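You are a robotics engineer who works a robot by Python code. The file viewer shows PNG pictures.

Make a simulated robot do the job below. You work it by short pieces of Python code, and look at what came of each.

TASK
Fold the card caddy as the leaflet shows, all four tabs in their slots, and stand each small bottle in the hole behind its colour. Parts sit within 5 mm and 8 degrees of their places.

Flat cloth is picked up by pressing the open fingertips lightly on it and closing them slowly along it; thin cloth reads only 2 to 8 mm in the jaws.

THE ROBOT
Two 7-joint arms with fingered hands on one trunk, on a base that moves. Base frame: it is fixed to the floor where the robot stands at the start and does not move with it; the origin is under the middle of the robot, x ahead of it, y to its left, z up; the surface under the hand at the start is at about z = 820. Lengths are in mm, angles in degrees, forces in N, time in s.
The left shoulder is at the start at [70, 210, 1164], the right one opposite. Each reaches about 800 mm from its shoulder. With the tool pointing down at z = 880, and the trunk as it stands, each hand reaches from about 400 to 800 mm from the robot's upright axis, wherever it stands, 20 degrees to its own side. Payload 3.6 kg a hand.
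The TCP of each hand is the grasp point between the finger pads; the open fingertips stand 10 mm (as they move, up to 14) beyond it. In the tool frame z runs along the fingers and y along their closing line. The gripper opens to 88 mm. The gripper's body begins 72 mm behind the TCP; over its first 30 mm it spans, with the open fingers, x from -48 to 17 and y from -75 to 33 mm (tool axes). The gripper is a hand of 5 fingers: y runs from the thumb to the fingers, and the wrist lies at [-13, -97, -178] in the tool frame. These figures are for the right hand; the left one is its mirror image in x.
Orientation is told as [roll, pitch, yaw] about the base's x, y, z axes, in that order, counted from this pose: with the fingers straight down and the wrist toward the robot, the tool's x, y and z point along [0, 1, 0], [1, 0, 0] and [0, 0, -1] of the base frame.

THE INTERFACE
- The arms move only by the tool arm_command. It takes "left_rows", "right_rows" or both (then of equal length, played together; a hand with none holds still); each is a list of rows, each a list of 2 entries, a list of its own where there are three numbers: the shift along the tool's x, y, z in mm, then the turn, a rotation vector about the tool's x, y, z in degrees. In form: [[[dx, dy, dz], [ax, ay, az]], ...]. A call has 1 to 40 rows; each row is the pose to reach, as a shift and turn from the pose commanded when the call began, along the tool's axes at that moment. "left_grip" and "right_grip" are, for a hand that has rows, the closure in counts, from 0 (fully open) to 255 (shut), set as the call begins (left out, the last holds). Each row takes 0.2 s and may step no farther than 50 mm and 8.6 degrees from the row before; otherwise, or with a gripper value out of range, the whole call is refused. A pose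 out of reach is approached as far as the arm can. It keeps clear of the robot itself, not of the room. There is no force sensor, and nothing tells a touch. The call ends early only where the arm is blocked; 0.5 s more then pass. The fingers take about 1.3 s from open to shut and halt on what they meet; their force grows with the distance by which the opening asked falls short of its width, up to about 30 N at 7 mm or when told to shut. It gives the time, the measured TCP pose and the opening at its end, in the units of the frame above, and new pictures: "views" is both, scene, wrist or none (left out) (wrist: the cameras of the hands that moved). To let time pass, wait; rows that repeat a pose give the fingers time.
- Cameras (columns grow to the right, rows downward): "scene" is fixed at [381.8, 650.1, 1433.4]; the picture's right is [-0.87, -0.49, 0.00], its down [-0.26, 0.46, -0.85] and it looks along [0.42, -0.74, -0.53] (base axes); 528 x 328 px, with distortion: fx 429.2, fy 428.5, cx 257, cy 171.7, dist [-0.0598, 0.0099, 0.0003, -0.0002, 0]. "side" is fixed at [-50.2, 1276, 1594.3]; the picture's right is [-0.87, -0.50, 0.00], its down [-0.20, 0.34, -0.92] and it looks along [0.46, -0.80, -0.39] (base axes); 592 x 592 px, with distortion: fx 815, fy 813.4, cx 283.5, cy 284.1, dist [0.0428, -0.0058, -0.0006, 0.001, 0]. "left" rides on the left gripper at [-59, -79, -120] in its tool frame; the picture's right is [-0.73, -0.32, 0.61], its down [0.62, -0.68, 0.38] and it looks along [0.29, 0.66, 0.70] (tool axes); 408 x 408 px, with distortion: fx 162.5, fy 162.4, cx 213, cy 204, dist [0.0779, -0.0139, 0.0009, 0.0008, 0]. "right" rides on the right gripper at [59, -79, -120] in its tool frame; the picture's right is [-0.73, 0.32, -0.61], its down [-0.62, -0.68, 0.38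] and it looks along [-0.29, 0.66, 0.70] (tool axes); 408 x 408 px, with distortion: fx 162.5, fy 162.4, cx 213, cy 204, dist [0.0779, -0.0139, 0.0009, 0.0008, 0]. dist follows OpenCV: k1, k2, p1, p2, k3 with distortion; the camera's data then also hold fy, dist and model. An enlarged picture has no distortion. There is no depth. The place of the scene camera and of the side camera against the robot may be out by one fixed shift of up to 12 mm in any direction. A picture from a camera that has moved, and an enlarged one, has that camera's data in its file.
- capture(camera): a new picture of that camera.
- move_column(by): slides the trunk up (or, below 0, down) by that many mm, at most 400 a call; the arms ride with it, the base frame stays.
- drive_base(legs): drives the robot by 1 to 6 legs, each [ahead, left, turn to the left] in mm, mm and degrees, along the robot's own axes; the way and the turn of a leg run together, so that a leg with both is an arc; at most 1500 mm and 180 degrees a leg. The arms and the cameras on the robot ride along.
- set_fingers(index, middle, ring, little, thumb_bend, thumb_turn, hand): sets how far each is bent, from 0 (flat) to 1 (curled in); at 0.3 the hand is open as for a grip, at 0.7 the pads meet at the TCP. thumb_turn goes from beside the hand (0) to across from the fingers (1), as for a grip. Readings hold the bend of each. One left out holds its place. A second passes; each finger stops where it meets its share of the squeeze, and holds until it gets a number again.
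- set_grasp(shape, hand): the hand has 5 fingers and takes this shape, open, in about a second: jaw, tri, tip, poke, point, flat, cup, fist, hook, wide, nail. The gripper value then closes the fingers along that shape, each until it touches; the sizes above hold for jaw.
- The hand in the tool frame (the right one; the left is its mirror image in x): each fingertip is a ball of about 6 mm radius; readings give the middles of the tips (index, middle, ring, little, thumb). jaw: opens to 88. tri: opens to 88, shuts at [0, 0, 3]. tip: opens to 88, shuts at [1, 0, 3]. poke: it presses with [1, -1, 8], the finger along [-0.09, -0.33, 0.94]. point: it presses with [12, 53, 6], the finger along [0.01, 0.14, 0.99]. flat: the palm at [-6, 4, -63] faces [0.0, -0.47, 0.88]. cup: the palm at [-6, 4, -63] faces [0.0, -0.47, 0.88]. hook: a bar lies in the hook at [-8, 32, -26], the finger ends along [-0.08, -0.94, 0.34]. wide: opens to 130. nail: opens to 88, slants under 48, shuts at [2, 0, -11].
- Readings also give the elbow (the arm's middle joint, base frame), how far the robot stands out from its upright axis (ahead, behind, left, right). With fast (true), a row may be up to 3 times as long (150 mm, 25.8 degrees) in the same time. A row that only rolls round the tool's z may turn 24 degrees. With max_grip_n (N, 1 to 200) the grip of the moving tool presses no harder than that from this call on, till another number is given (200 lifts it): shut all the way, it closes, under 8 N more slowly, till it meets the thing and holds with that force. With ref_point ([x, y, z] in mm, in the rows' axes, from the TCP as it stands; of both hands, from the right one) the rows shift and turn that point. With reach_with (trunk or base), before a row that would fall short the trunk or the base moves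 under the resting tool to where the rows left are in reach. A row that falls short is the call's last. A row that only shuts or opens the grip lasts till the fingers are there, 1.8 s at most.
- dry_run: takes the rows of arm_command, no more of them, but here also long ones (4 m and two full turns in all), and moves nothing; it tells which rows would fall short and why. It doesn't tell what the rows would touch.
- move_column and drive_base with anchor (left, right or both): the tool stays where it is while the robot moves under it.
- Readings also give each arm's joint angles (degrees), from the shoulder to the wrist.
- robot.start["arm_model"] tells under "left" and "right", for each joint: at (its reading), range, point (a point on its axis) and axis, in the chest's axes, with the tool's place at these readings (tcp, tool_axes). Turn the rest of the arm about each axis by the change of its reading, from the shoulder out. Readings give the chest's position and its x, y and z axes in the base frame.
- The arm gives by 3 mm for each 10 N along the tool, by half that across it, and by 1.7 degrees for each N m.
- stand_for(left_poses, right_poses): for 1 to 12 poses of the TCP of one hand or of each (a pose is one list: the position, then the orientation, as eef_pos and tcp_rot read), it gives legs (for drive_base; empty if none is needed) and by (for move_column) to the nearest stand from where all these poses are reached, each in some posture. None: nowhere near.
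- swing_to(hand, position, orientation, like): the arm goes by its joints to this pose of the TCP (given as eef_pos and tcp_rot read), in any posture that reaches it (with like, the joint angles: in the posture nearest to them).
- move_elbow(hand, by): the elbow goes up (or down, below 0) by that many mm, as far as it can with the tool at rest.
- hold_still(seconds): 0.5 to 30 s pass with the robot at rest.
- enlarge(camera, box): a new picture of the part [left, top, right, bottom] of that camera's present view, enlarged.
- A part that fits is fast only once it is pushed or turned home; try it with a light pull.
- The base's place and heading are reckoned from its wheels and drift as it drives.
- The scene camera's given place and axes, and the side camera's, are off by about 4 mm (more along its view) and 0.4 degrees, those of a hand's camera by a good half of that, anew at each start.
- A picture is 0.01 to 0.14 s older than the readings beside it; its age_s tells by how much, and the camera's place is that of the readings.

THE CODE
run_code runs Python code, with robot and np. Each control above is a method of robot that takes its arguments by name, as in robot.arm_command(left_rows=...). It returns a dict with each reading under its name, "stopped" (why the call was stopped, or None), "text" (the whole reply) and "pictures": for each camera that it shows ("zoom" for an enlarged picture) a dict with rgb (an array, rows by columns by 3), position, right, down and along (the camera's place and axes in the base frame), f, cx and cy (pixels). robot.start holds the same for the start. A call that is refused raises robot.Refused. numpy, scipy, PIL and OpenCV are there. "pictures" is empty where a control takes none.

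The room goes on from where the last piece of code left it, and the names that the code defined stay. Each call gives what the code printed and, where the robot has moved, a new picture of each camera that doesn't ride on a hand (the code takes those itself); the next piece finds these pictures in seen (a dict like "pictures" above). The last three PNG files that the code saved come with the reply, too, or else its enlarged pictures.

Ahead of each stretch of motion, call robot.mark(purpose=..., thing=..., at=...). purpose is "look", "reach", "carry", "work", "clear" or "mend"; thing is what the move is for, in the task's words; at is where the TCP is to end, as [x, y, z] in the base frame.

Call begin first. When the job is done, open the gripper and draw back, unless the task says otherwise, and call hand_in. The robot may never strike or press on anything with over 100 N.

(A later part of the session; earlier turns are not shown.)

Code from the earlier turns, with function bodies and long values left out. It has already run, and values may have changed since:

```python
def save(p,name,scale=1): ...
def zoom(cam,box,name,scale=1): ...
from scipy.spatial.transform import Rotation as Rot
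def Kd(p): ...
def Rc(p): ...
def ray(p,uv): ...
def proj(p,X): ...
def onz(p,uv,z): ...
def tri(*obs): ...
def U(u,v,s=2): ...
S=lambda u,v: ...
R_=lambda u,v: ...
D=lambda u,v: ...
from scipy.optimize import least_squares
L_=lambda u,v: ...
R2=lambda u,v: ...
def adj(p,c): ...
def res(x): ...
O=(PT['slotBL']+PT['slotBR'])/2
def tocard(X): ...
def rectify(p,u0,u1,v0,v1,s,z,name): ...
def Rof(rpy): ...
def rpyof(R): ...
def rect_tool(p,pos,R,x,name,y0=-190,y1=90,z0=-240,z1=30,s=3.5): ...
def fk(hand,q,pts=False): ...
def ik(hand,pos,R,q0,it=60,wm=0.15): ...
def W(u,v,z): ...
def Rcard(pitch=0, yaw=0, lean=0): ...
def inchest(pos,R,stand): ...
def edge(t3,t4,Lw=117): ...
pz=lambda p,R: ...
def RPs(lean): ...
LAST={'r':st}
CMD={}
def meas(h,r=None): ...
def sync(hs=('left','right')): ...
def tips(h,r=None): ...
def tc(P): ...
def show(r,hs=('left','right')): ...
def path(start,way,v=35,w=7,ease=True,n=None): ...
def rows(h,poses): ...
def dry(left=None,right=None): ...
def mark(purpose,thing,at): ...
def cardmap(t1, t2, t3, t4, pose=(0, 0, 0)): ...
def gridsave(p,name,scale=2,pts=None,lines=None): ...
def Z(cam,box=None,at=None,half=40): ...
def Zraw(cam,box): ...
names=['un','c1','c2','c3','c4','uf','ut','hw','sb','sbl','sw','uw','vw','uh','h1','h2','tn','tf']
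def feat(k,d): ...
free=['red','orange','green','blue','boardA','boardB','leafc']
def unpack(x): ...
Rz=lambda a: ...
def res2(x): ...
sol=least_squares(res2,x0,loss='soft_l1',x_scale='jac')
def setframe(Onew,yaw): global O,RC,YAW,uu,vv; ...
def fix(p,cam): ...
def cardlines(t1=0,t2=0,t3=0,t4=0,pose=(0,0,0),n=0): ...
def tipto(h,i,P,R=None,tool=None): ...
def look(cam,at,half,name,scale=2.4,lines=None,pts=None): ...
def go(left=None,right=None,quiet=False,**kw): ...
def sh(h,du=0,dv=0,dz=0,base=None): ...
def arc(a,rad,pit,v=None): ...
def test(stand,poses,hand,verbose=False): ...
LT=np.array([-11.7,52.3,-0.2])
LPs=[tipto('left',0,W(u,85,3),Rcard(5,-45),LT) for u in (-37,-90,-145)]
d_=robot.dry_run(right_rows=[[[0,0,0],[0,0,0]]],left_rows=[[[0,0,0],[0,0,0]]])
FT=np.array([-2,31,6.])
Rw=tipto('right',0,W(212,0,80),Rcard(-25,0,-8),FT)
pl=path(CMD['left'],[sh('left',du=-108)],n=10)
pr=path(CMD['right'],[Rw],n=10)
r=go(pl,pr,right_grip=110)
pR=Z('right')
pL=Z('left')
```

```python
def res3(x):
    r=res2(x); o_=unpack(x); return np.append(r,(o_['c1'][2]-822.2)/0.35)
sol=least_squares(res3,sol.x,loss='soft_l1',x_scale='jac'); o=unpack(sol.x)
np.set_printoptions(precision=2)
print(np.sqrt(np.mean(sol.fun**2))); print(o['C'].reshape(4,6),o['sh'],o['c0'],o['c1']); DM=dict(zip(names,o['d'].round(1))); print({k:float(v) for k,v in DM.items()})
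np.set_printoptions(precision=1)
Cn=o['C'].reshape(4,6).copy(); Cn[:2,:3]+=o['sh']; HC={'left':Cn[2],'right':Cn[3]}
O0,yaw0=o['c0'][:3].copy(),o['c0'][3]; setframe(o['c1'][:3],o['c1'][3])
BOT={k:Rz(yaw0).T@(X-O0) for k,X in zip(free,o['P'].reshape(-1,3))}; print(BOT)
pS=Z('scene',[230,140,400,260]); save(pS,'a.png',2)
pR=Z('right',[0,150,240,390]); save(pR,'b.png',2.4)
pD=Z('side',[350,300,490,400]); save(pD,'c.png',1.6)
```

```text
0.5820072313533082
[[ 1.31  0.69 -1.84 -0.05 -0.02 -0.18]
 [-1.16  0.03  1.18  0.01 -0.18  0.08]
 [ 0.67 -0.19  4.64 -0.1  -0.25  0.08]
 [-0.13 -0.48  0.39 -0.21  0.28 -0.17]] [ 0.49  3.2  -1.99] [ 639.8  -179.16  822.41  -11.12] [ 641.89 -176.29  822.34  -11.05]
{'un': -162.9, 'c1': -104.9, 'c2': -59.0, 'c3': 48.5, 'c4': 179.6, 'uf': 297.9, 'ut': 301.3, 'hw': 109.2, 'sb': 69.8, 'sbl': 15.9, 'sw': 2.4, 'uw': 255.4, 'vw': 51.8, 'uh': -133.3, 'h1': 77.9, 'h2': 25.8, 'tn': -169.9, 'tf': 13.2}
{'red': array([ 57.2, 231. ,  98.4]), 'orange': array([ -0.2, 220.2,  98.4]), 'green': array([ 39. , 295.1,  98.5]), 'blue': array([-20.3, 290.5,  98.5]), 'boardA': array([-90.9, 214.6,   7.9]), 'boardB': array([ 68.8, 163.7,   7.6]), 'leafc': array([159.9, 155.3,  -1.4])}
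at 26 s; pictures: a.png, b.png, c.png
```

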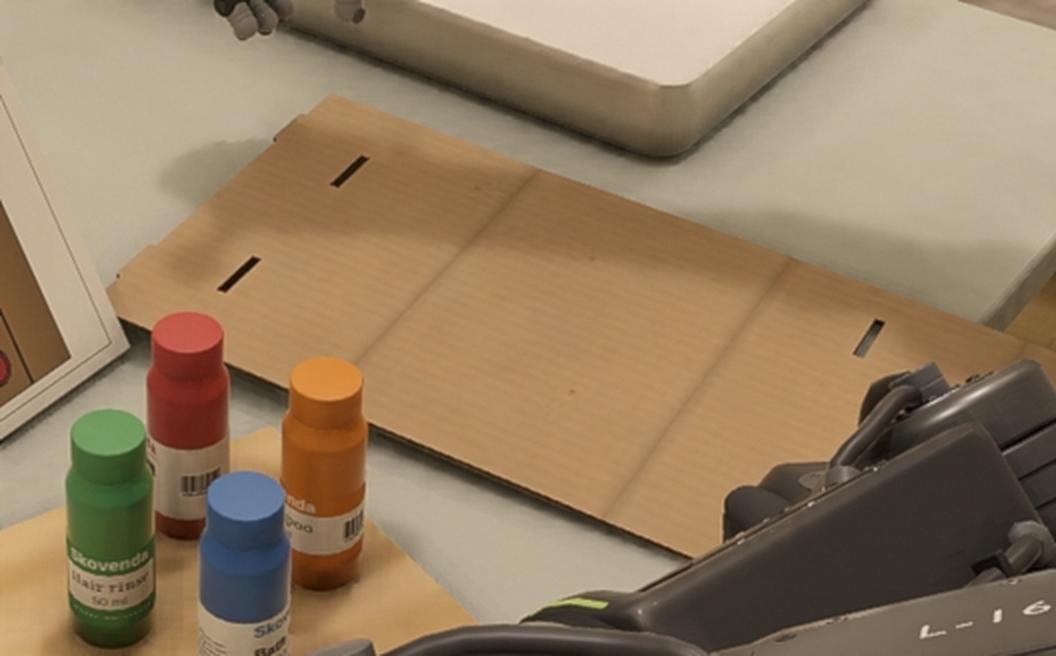

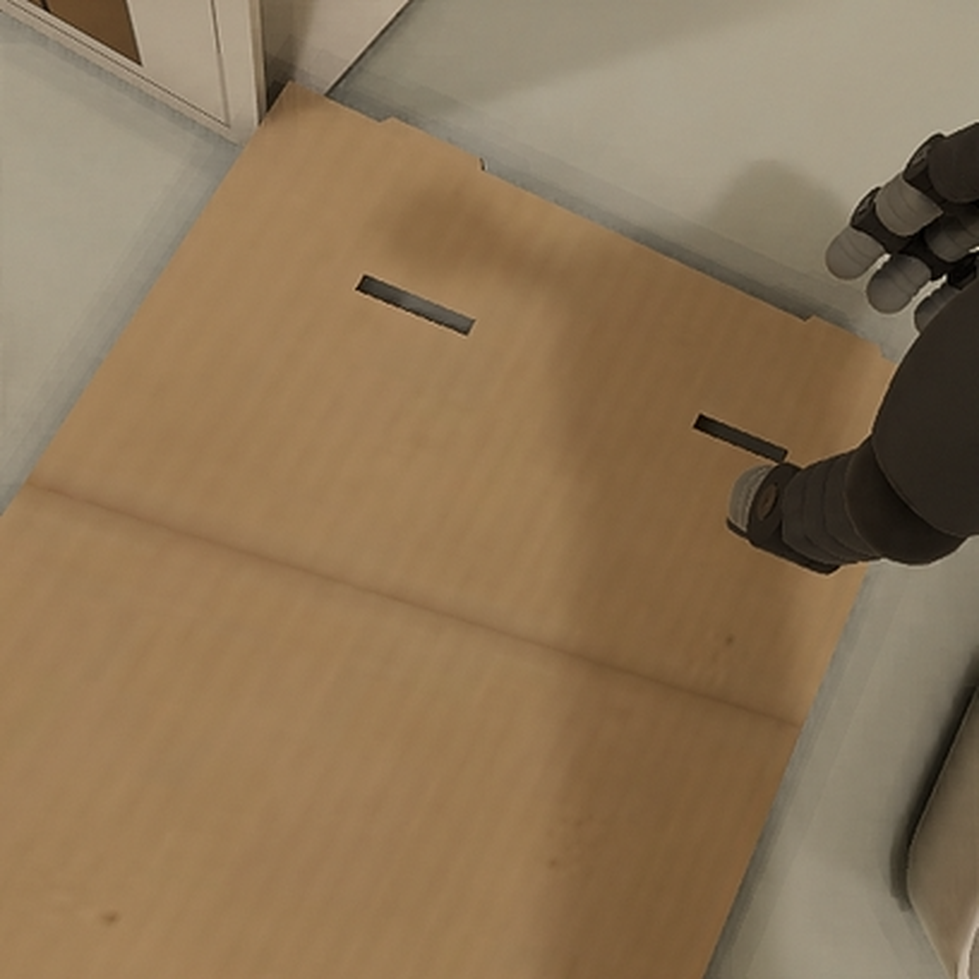

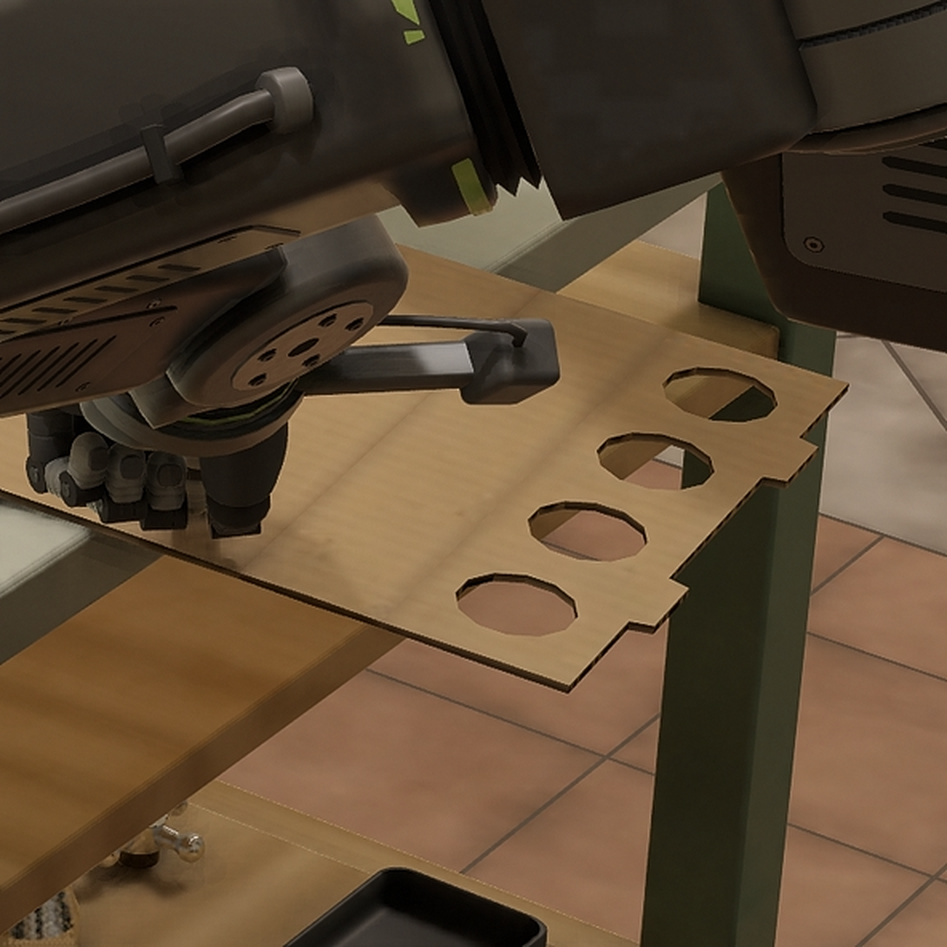

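```python
SC={'scene':2,'side':1.6,'left':2.4,'right':2.4}
def ob(p,u,v,s): return (p,U(u,v,s))
for k,o_ in dict(farL=[ob(pS,106,290,2),ob(pR,290,81,2.4)],slotFL=[ob(pS,239,274,2),ob(pR,415,305,2.4)],slotFR=[ob(pS,350,171,2),ob(pR,741,439,2.4)],c4R=[ob(pS,540,168,2),ob(pR,803,724,2.4)],
   nearL=[ob(pD,570,686,1.6),ob(pL,949,477,2.4)],nearR=[ob(pD,849,382,1.6),ob(pL,851,16,2.4)],slotBR=[ob(pS,869,338,2),ob(pL,522,266,2.4)],leafc=[ob(pS,131,347,2),ob(pR,243,146,2.4)]).items():
    X,e=tri(*o_); print(k,tc(X),e)
def fitcard(obs,x0,freeidx,verbose=True):
    # x: t1,t2,t3,t4,pu,pv,yaw,tilt,dz ; tilt about the table's edge
    x0=np.array(x0,float)
    def pts(x):
        f=cardmap(*x[:4],pose=x[4:7]); return [tiltf(x,f(*q)) for _,_,q in obs]
    def rs(y):
        x=x0.copy(); x[freeidx]=y; out=[]
        for (p,uv,q),P in zip(obs,pts(x)):
            X=W(*P); dist=(X-p['position'])@Rc(p)[2]; out+=list((proj(p,X)[0]-uv)*dist/p['f'])
        return out
    s=least_squares(rs,x0[freeidx],loss='soft_l1'); x=x0.copy(); x[freeidx]=s.x
    if verbose: print('t1,t2,t3,t4,u,v,yaw,tilt,dz',x,'res mm',np.linalg.norm(s.fun.reshape(-1,2),axis=1))
    return x
EA=np.array([-122.5,0,-2.7]); ED=np.array([9.,-220,0]); ED/=np.linalg.norm(ED)
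def tiltf(x,P): return EA+Rot.from_rotvec(ED*np.radians(x[7])).apply(np.array(P)-EA)+[0,0,x[8]]
def lines_x(x,n=0): return [[W(*tiltf(x,tc(P))) for P in L] for L in cardlines(*x[:4],pose=x[4:7],n=n)]
hw=109.1
obs=[(*ob(pS,106,290,2),(297.9,hw)),(*ob(pR,290,81,2.4),(297.9,hw)),(*ob(pS,239,274,2),(255.4,51.8)),(*ob(pR,415,305,2.4),(255.4,51.8)),(*ob(pS,350,171,2),(255.4,-51.8)),(*ob(pR,741,439,2.4),(255.4,-51.8)),(*ob(pS,331,94,2),(297.9,-hw)),
(*ob(pS,540,168,2),(179.5,-hw)),(*ob(pR,803,724,2.4),(179.5,-hw)),(*ob(pR,28,484,2.4),(179.5,hw)),(*ob(pD,570,686,1.6),(-162.9,hw)),(*ob(pL,949,477,2.4),(-162.9,hw)),(*ob(pD,849,382,1.6),(-162.9,-hw)),(*ob(pL,851,16,2.4),(-162.9,-hw)),(*ob(pS,869,338,2),(0,-69.8)),(*ob(pL,522,266,2.4),(0,-69.8)),(*ob(pS,792,256,2),(48.5,-hw)),(*ob(pS,604,516,2),(48.5,hw))]
X=fitcard(obs,[0,0,0,0,-100,0,8,3,0],[1,2,3,4,5,6,7])
print(tc(tips('left'))[0])
```

```text
farL [177.6 151.9  23.6] [2.5, 2.5]
slotFL [146.   93.7  15.1] [0.1, 0.1]
slotFR [161.5  -9.4  15.7] [0.2, 0.2]
c4R [ 96.7 -77.8  11.3] [0.1, 0.1]
nearL [-274.3   84.8  -11.5] [0.3, 0.3]
nearR [-241.7 -130.1   -6.3] [1.7, 1.7]
slotBR [-90.  -61.1   6.3] [1.7, 1.7]
leafc [156.6 158.    5.3] [1.8, 1.8]
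t1,t2,t3,t4,u,v,yaw,tilt,dz [  0.    1.2  -1.7   1.7 -97.4   3.4   8.7   4.    0. ] res mm [8.6 0.1 0.6 1.  0.6 1.  1.1 0.5 0.8 0.5 2.1 0.7 1.3 2.9 1.1 3.6 1.9 1.4]
[-143.3   80.6    4.7]
at 26 s; pictures: none, as the robot has not moved
```

```python
FT=np.array([5.2,30.7,3.2])
Rw=tipto('right',0,W(214,28,42),Rcard(-25,8,-6),FT)
mark('reach','card caddy',Rw[0])
r=go(path(CMD['left'],[sh('left',dz=-2.3)],n=3),path(CMD['right'],[Rw],n=4))
print(tc(tips('right')),tc(tips('left'))[0])
pS=Z('scene',[230,125,400,255]); save(pS,'a.png',2)
pR=Z('right',[0,150,260,408]); save(pR,'b.png',2.4)
pD=Z('side',[350,300,490,400]); save(pD,'c.png',1.6)
```

```text
t 27.4 stopped None
left tcp(card) [-170.9  129.2   -1.9] open 80.6 q [  66.   23. -112.  125.   15.  -56.   66.] err [2.5 0.1 1.3] [-0.4 -0.4 -0. ]
   tips tool [[-12.2, 53.7, -0.9], [7.7, -5.8, -48.8], [21.2, -8.4, -51.6], [30.7, -7.9, -55.5], [-14.3, 25.7, -23.3]] bend [0.28, 1.0, 1.0, 1.0, 0.99, 0.87]
right tcp(card) [193.   19.5  56.3] open 49.3 q [ 82.  33. -98.  51.  92. -64.  27.] err [ 4.6  0.6 -1.1] [-0.3 -0.  -0. ]
   tips tool [[5.2, 30.7, 3.2], [-8.6, 31.3, 2.8], [-22.8, 31.9, 1.4], [-36.5, 34.6, -10.1], [-0.1, -31.2, 2.4]] bend [0.48, 0.47, 0.47, 0.47, 0.48, 1.0]
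[[218.7  28.5  40.9]
 [220.7  14.9  39.7]
 [223.2   0.9  39.5]
 [231.8 -12.9  47.5]
 [163.9  15.6  67.3]] [-141.9   82.8    4. ]
at 27 s; pictures: scene, side, a.png, b.png, c.png
```

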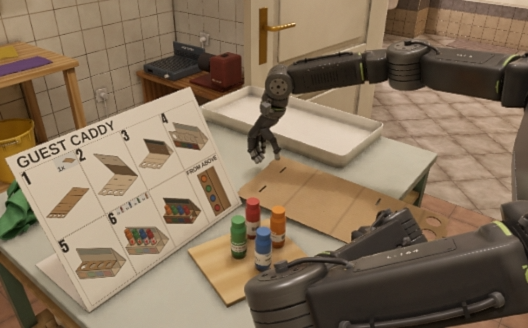

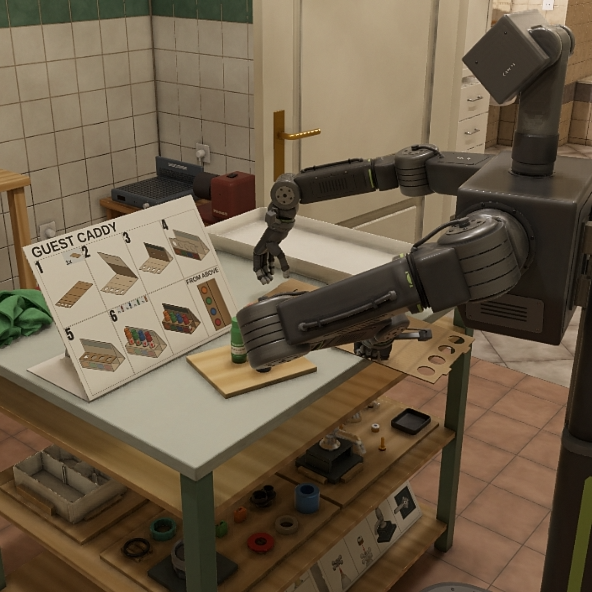

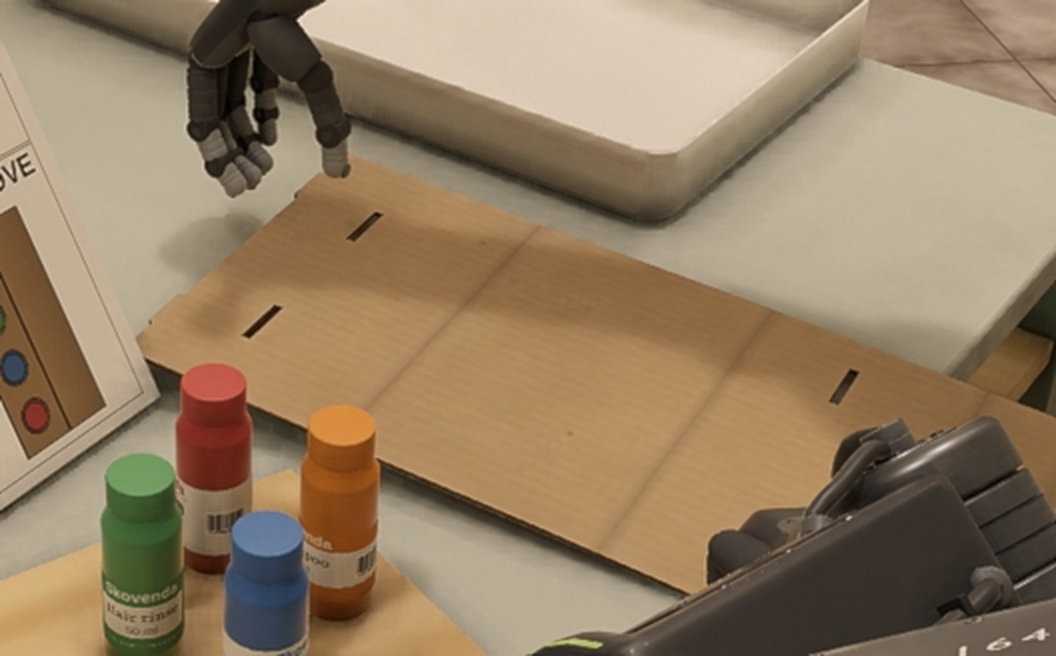

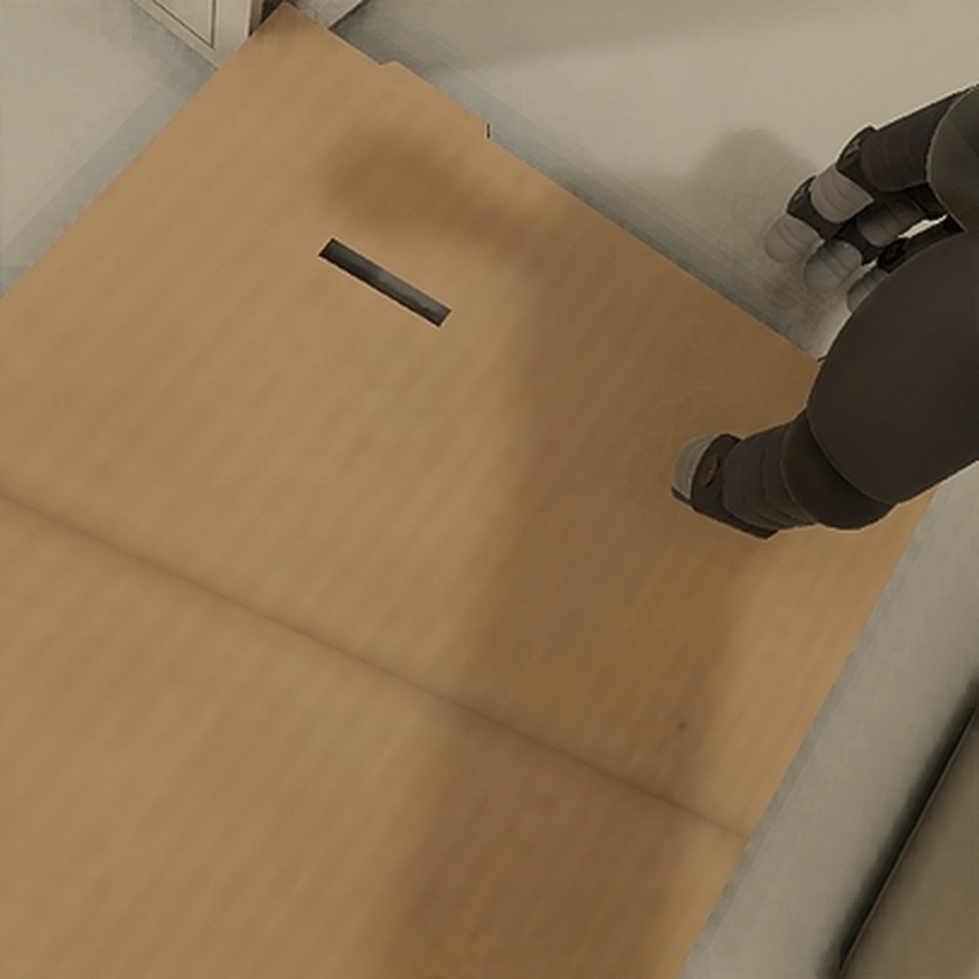

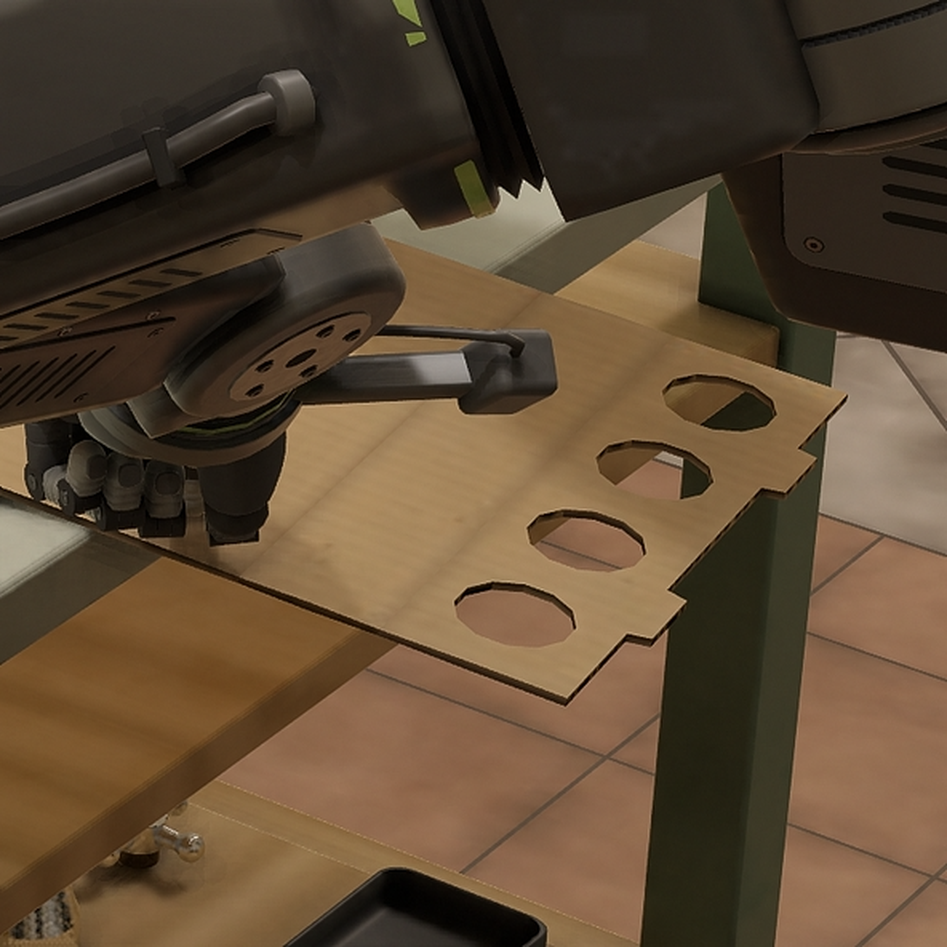

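```python
obs=[(*ob(pR,287,2,2.4),(297.9,hw)),(*ob(pS,262,322,2),(255.4,51.8)),(*ob(pR,385,282,2.4),(255.4,51.8)),(*ob(pS,365,227,2),(255.4,-51.8)),(*ob(pR,396,60,2.4),(301.3,83)),(*ob(pR,488,124,2.4),(301.3,56.5)),
(*ob(pS,541,226,2),(179.5,-hw)),(*ob(pR,751,839,2.4),(179.5,-hw)),(*ob(pD,567,698,1.6),(-162.9,hw)),(*ob(pD,848,394,1.6),(-162.9,-hw)),(*ob(pS,844,387,2),(0,-69.8)),(*ob(pS,773,310,2),(48.5,-hw)),(*ob(pS,598,555,2),(48.5,hw))]
X=fitcard(obs,X,[1,2,3,4,5,6,7])
f=cardmap(*X[:4],pose=X[4:7]); print([tiltf(X,f(297.9,v)) for v in(hw,0,-hw)])
p1=look('right',W(175,155,15),34,'a.png')
p2=look('scene',W(170,155,15),20,'b.png',pts=[W(*BOT['leafc'])])
p3=look('side',W(170,155,15),40,'c.png',pts=[W(*BOT['leafc'])])
```

```text
t1,t2,t3,t4,u,v,yaw,tilt,dz [  0.   -1.4  -0.1  -0.7 -97.9   4.    8.6   4.2   0. ] res mm [0.3 0.2 0.7 0.5 0.2 0.3 0.5 1.3 0.4 0.7 0.3 2.1 1.6]
[array([179.6, 156.3,  20.9]), array([195.8,  48.4,  21.8]), array([212. , -59.5,  22.6])]
at 27 s; pictures: a.png, b.png, c.png
```

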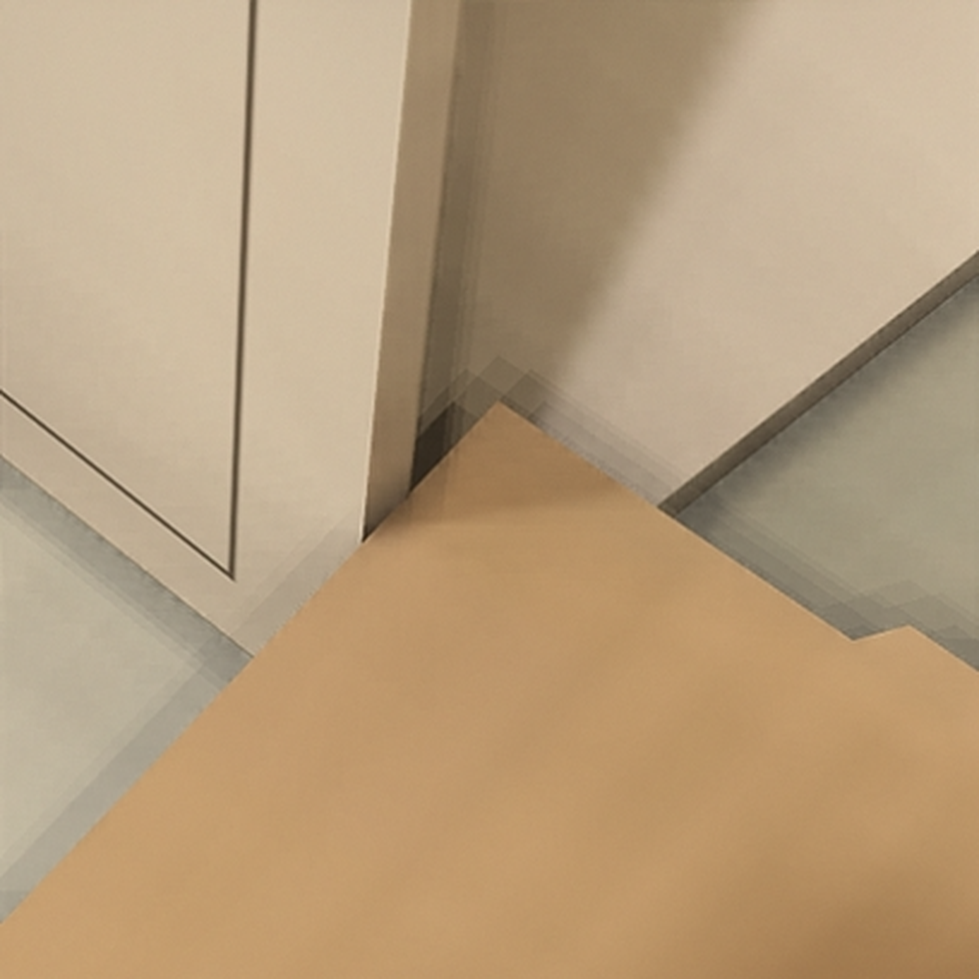

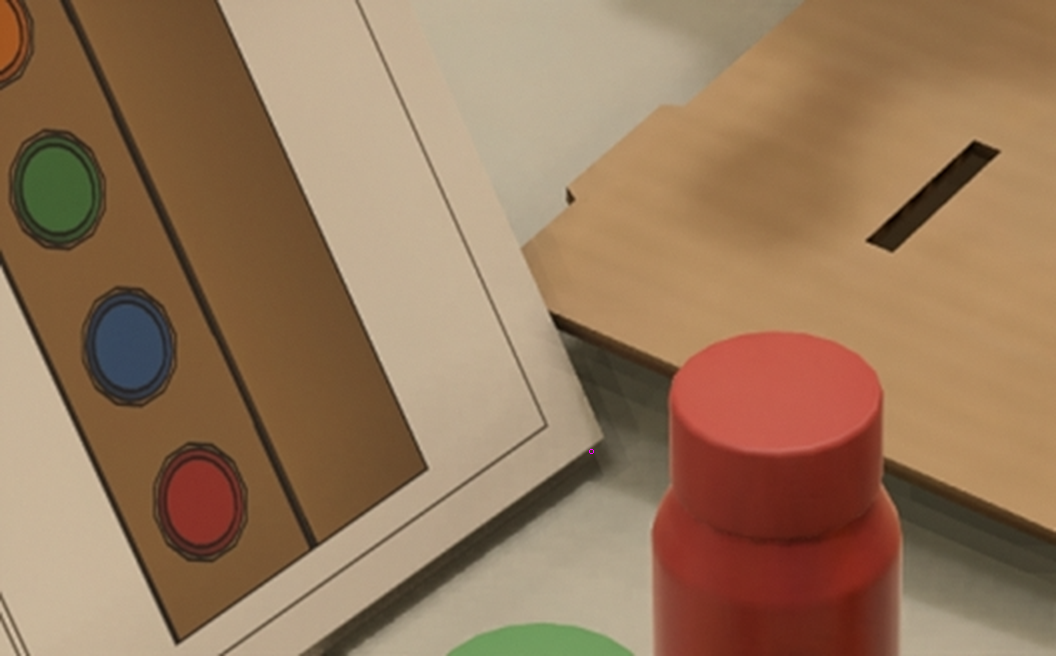

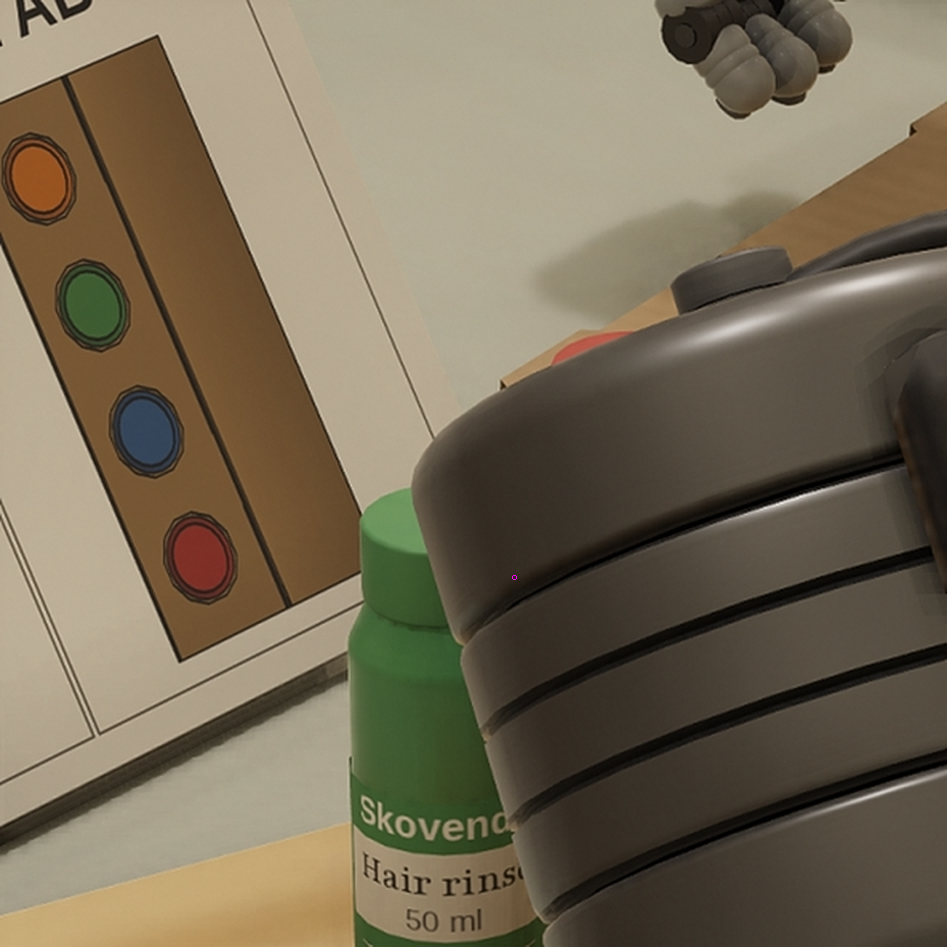

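```python
mark('reach','card caddy',W(200,30,20))
r=robot.set_fingers(index=.76,middle=.76,ring=.76,little=.76,thumb_bend=.3,hand='right'); show(r,['right'])
print(tc(tips('right')))
p1=look('scene',tips('right')[0],24,'a.png',pts=tips('right'))
p3=look('side',tips('right')[0],40,'c.png',pts=tips('right'))
```

```text
t 28.9 stopped None
right tcp(card) [193.1  19.5  56.4] open 31.4 q [ 82.  33. -98.  51.  92. -64.  27.] err [ 4.7  0.6 -1. ] [-0.3 -0.  -0. ]
   tips tool [[5.8, -5.4, -5.4], [-7.3, -3.7, -6.7], [-21.2, -4.2, -8.5], [-31.7, -1.1, -14.9], [-3.4, -50.3, 0.5]] bend [0.76, 0.76, 0.76, 0.75, 0.36, 1.0]
[[190.   24.3  64. ]
 [193.3  11.5  63.3]
 [194.9  -2.4  63.9]
 [201.5 -12.7  67.4]
 [148.    9.9  76.9]]
at 29 s; pictures: scene, side, a.png, c.png
```

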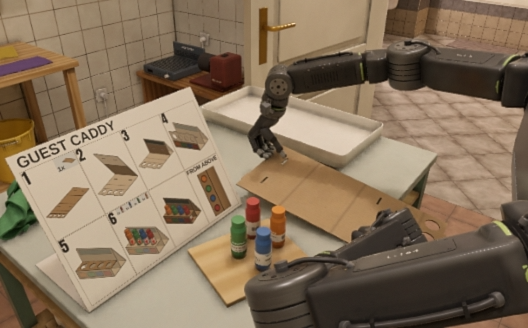

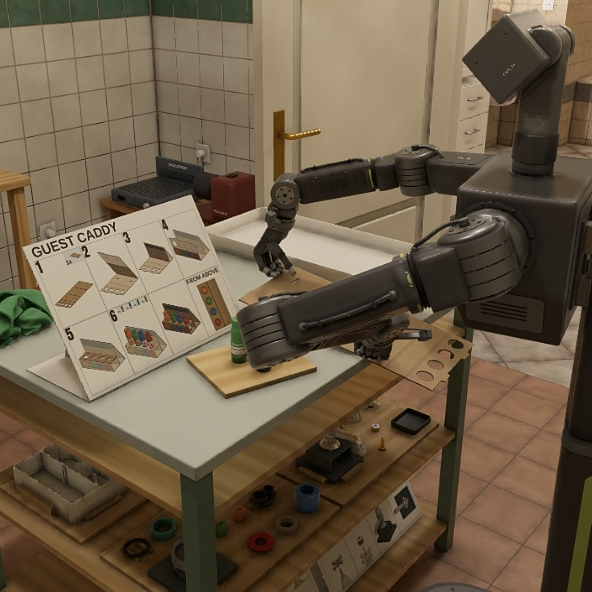

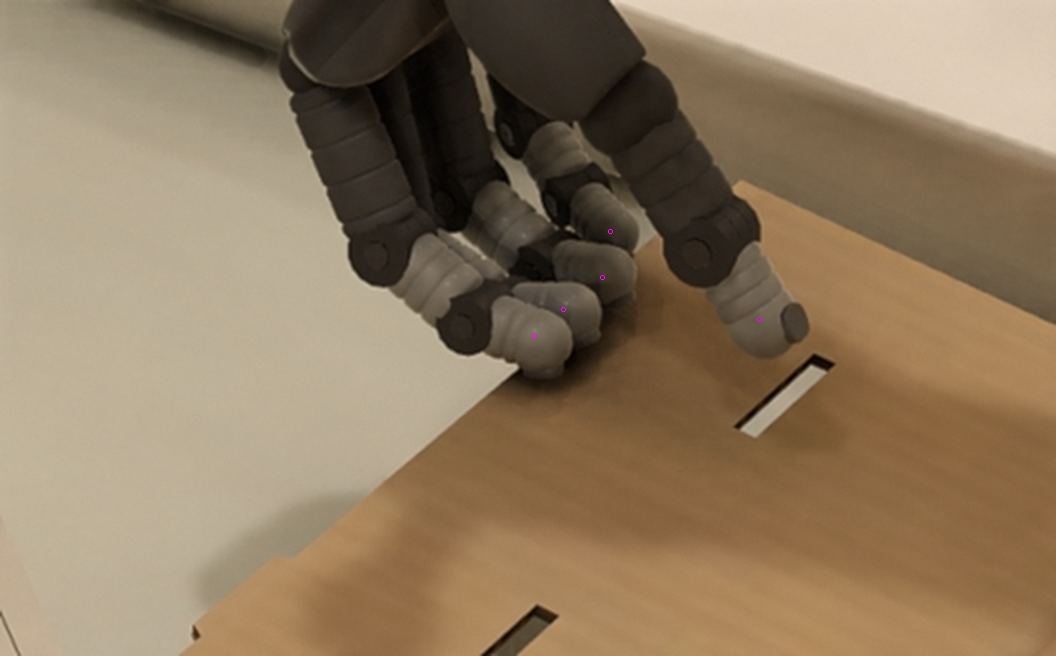

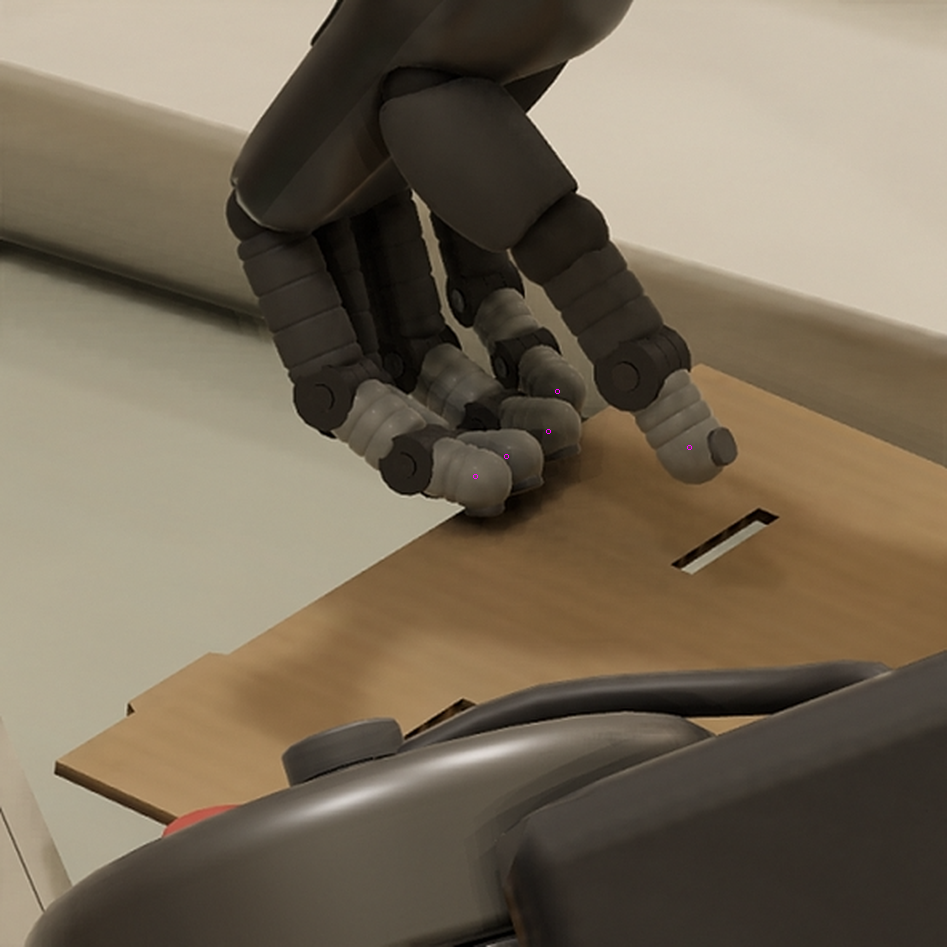

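```python
pD=Z('side',[350,300,490,400]); save(pD,'a.png',1.6)
obs=[(*ob(p3,55,762,1.6),(297.9,hw)),(*ob(p3,726,541,1.6),(255.4,-51.8)),(*ob(p3,694,363,1.6),(297.9,-hw)),(*ob(p1,741,181,2),(297.9,-hw)),(*ob(p1,784,396,2),(255.4,-51.8)),(*ob(p1,192,627,2),(301.3,83)),(*ob(p3,127,705,1.6),(301.3,83))]
X=fitcard(obs,X,[4,5,6,7])
f=cardmap(*X[:4],pose=X[4:7]); print([tiltf(X,f(297.9,v)) for v in(hw,0,-20,-50,-hw)])
pS=Z('scene',[230,125,450,265]); gridsave(pS,'b.png',2,lines=lines_x(X))
pL=Z('left'); gridsave(pL,'c.png',2.4,lines=lines_x(X))
print(tc(tips('left'))[0],r['left_fingertips'][0])
```

```text
t1,t2,t3,t4,u,v,yaw,tilt,dz [   0.    -1.4   -0.1   -0.7 -101.3    6.7    8.6   10.7    0. ] res mm [0.6 0.7 0.6 0.5 0.1 0.2 0.5]
[array([171.6, 158.7,  54.9]), array([187.6,  50.9,  57.1]), array([190.6,  31.1,  57.5]), array([195. ,   1.4,  58.1]), array([203.7, -57. ,  59.3])]
[-143.3   83.7    3.1] [-12.2, 52.0, -0.3]
at 29 s; pictures: a.png, b.png, c.png
```

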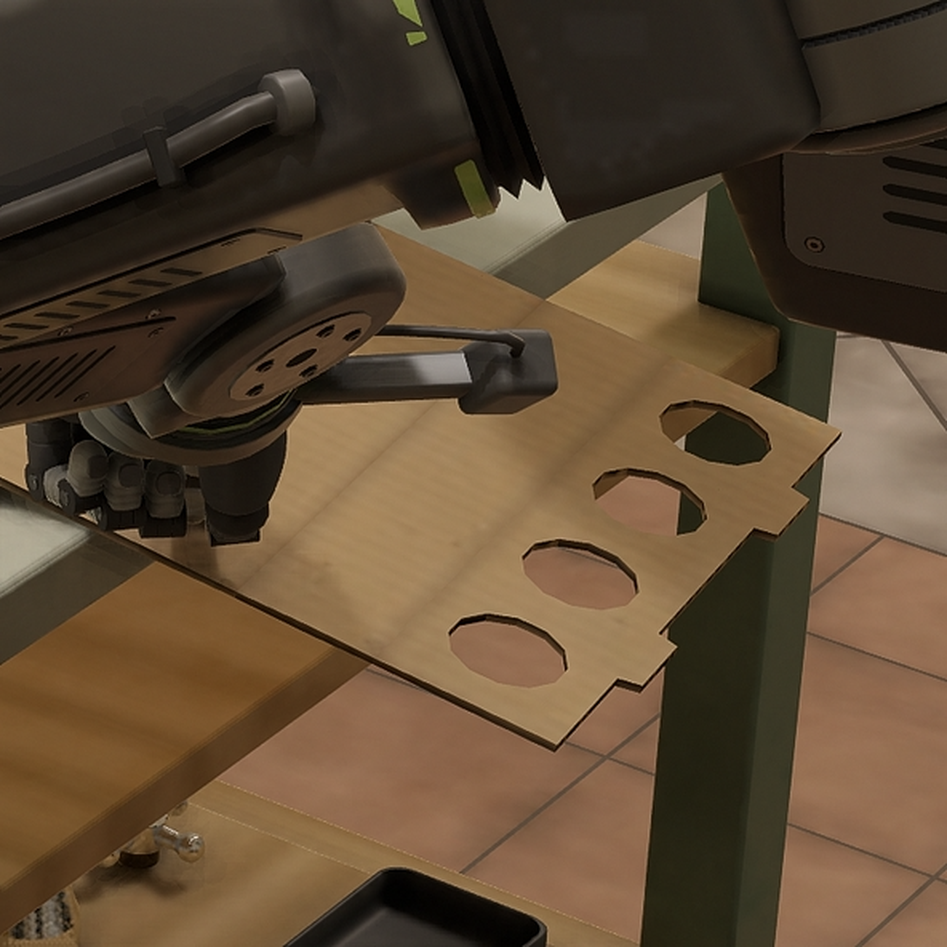

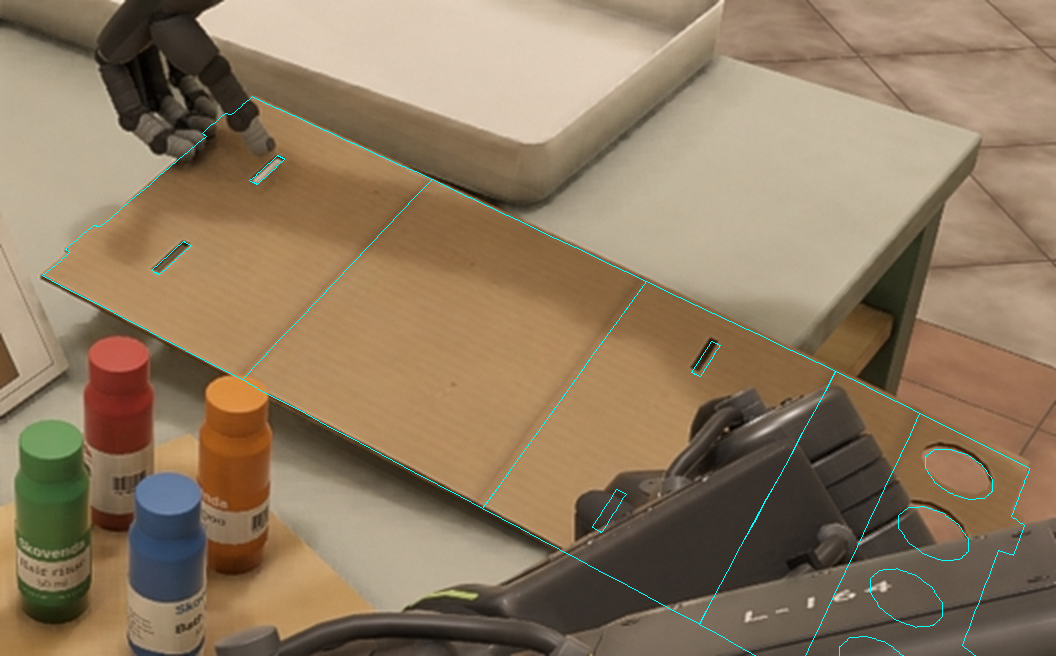

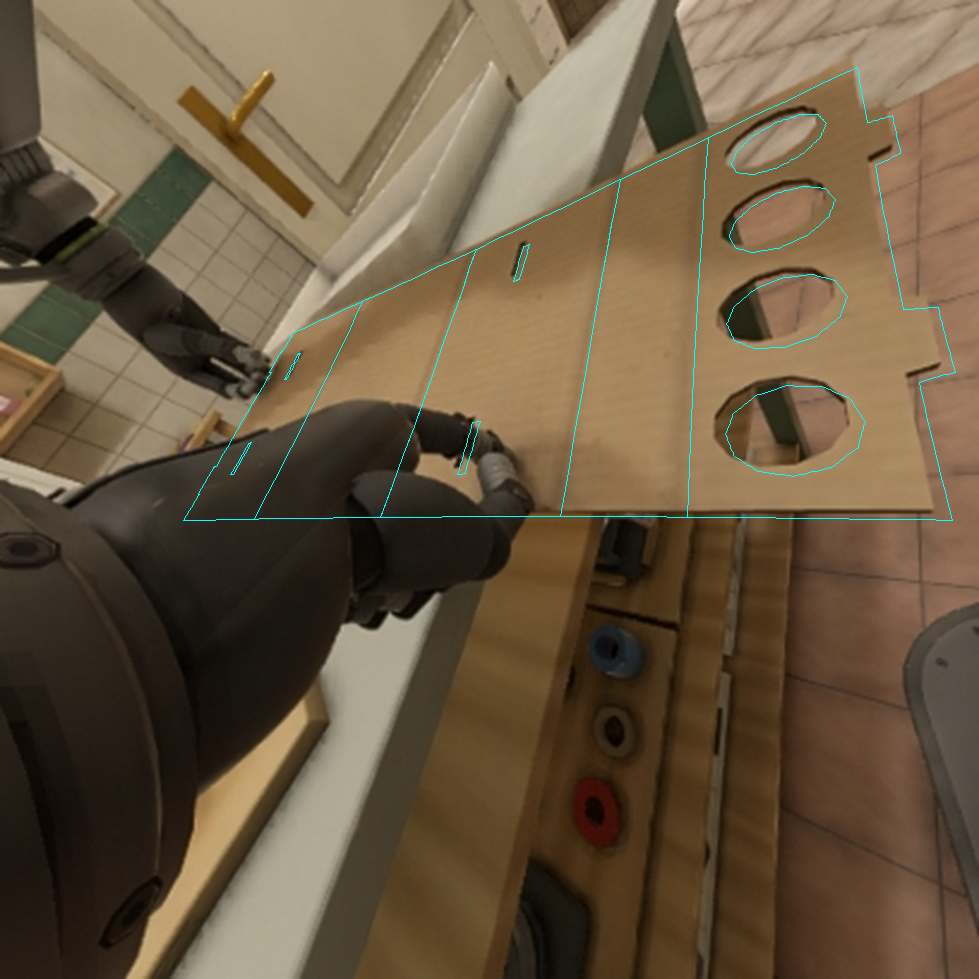

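```python
ca,sa=np.cos(np.radians(8.6)),np.sin(np.radians(8.6))
B=CMD['right']
pr=[sh('right',a*ca,a*sa,dz,B) for a,dz in[(8,0),(15,-2),(17,-10),(15,-19),(8,-21),(-3,-21),(-13,-21)]]
mark('reach','card caddy',pr[-1][0])
r=go(None,pr)
print(tc(tips('right')),tc(tips('left'))[0])
p1=look('scene',tips('right')[0],24,'a.png',pts=tips('right'),lines=lines_x(X))
p3=look('side',tips('right')[0],45,'c.png',pts=tips('right'))
p2=look('right',tips('right')[0],70,'b.png',pts=tips('right'))
```

```text
t 30.9 stopped None
right tcp(card) [176.1  18.6  35.7] open 31.4 q [  82.   35. -101.   56.   92.  -60.   31.] err [ 0.6  1.7 -0.7] [-0.3 -0.1 -0. ]
   tips tool [[5.8, -5.4, -5.4], [-7.3, -3.7, -6.7], [-21.2, -4.2, -8.5], [-30.4, -2.0, -17.4], [-3.4, -50.3, 0.5]] bend [0.76, 0.76, 0.76, 0.76, 0.36, 1.0]
[[173.   23.5  43.3]
 [176.3  10.6  42.6]
 [178.   -3.3  43.2]
 [184.6 -12.5  49.5]
 [131.    9.   56.1]] [-144.2   85.     1.7]
at 31 s; pictures: scene, side, a.png, c.png, b.png
```

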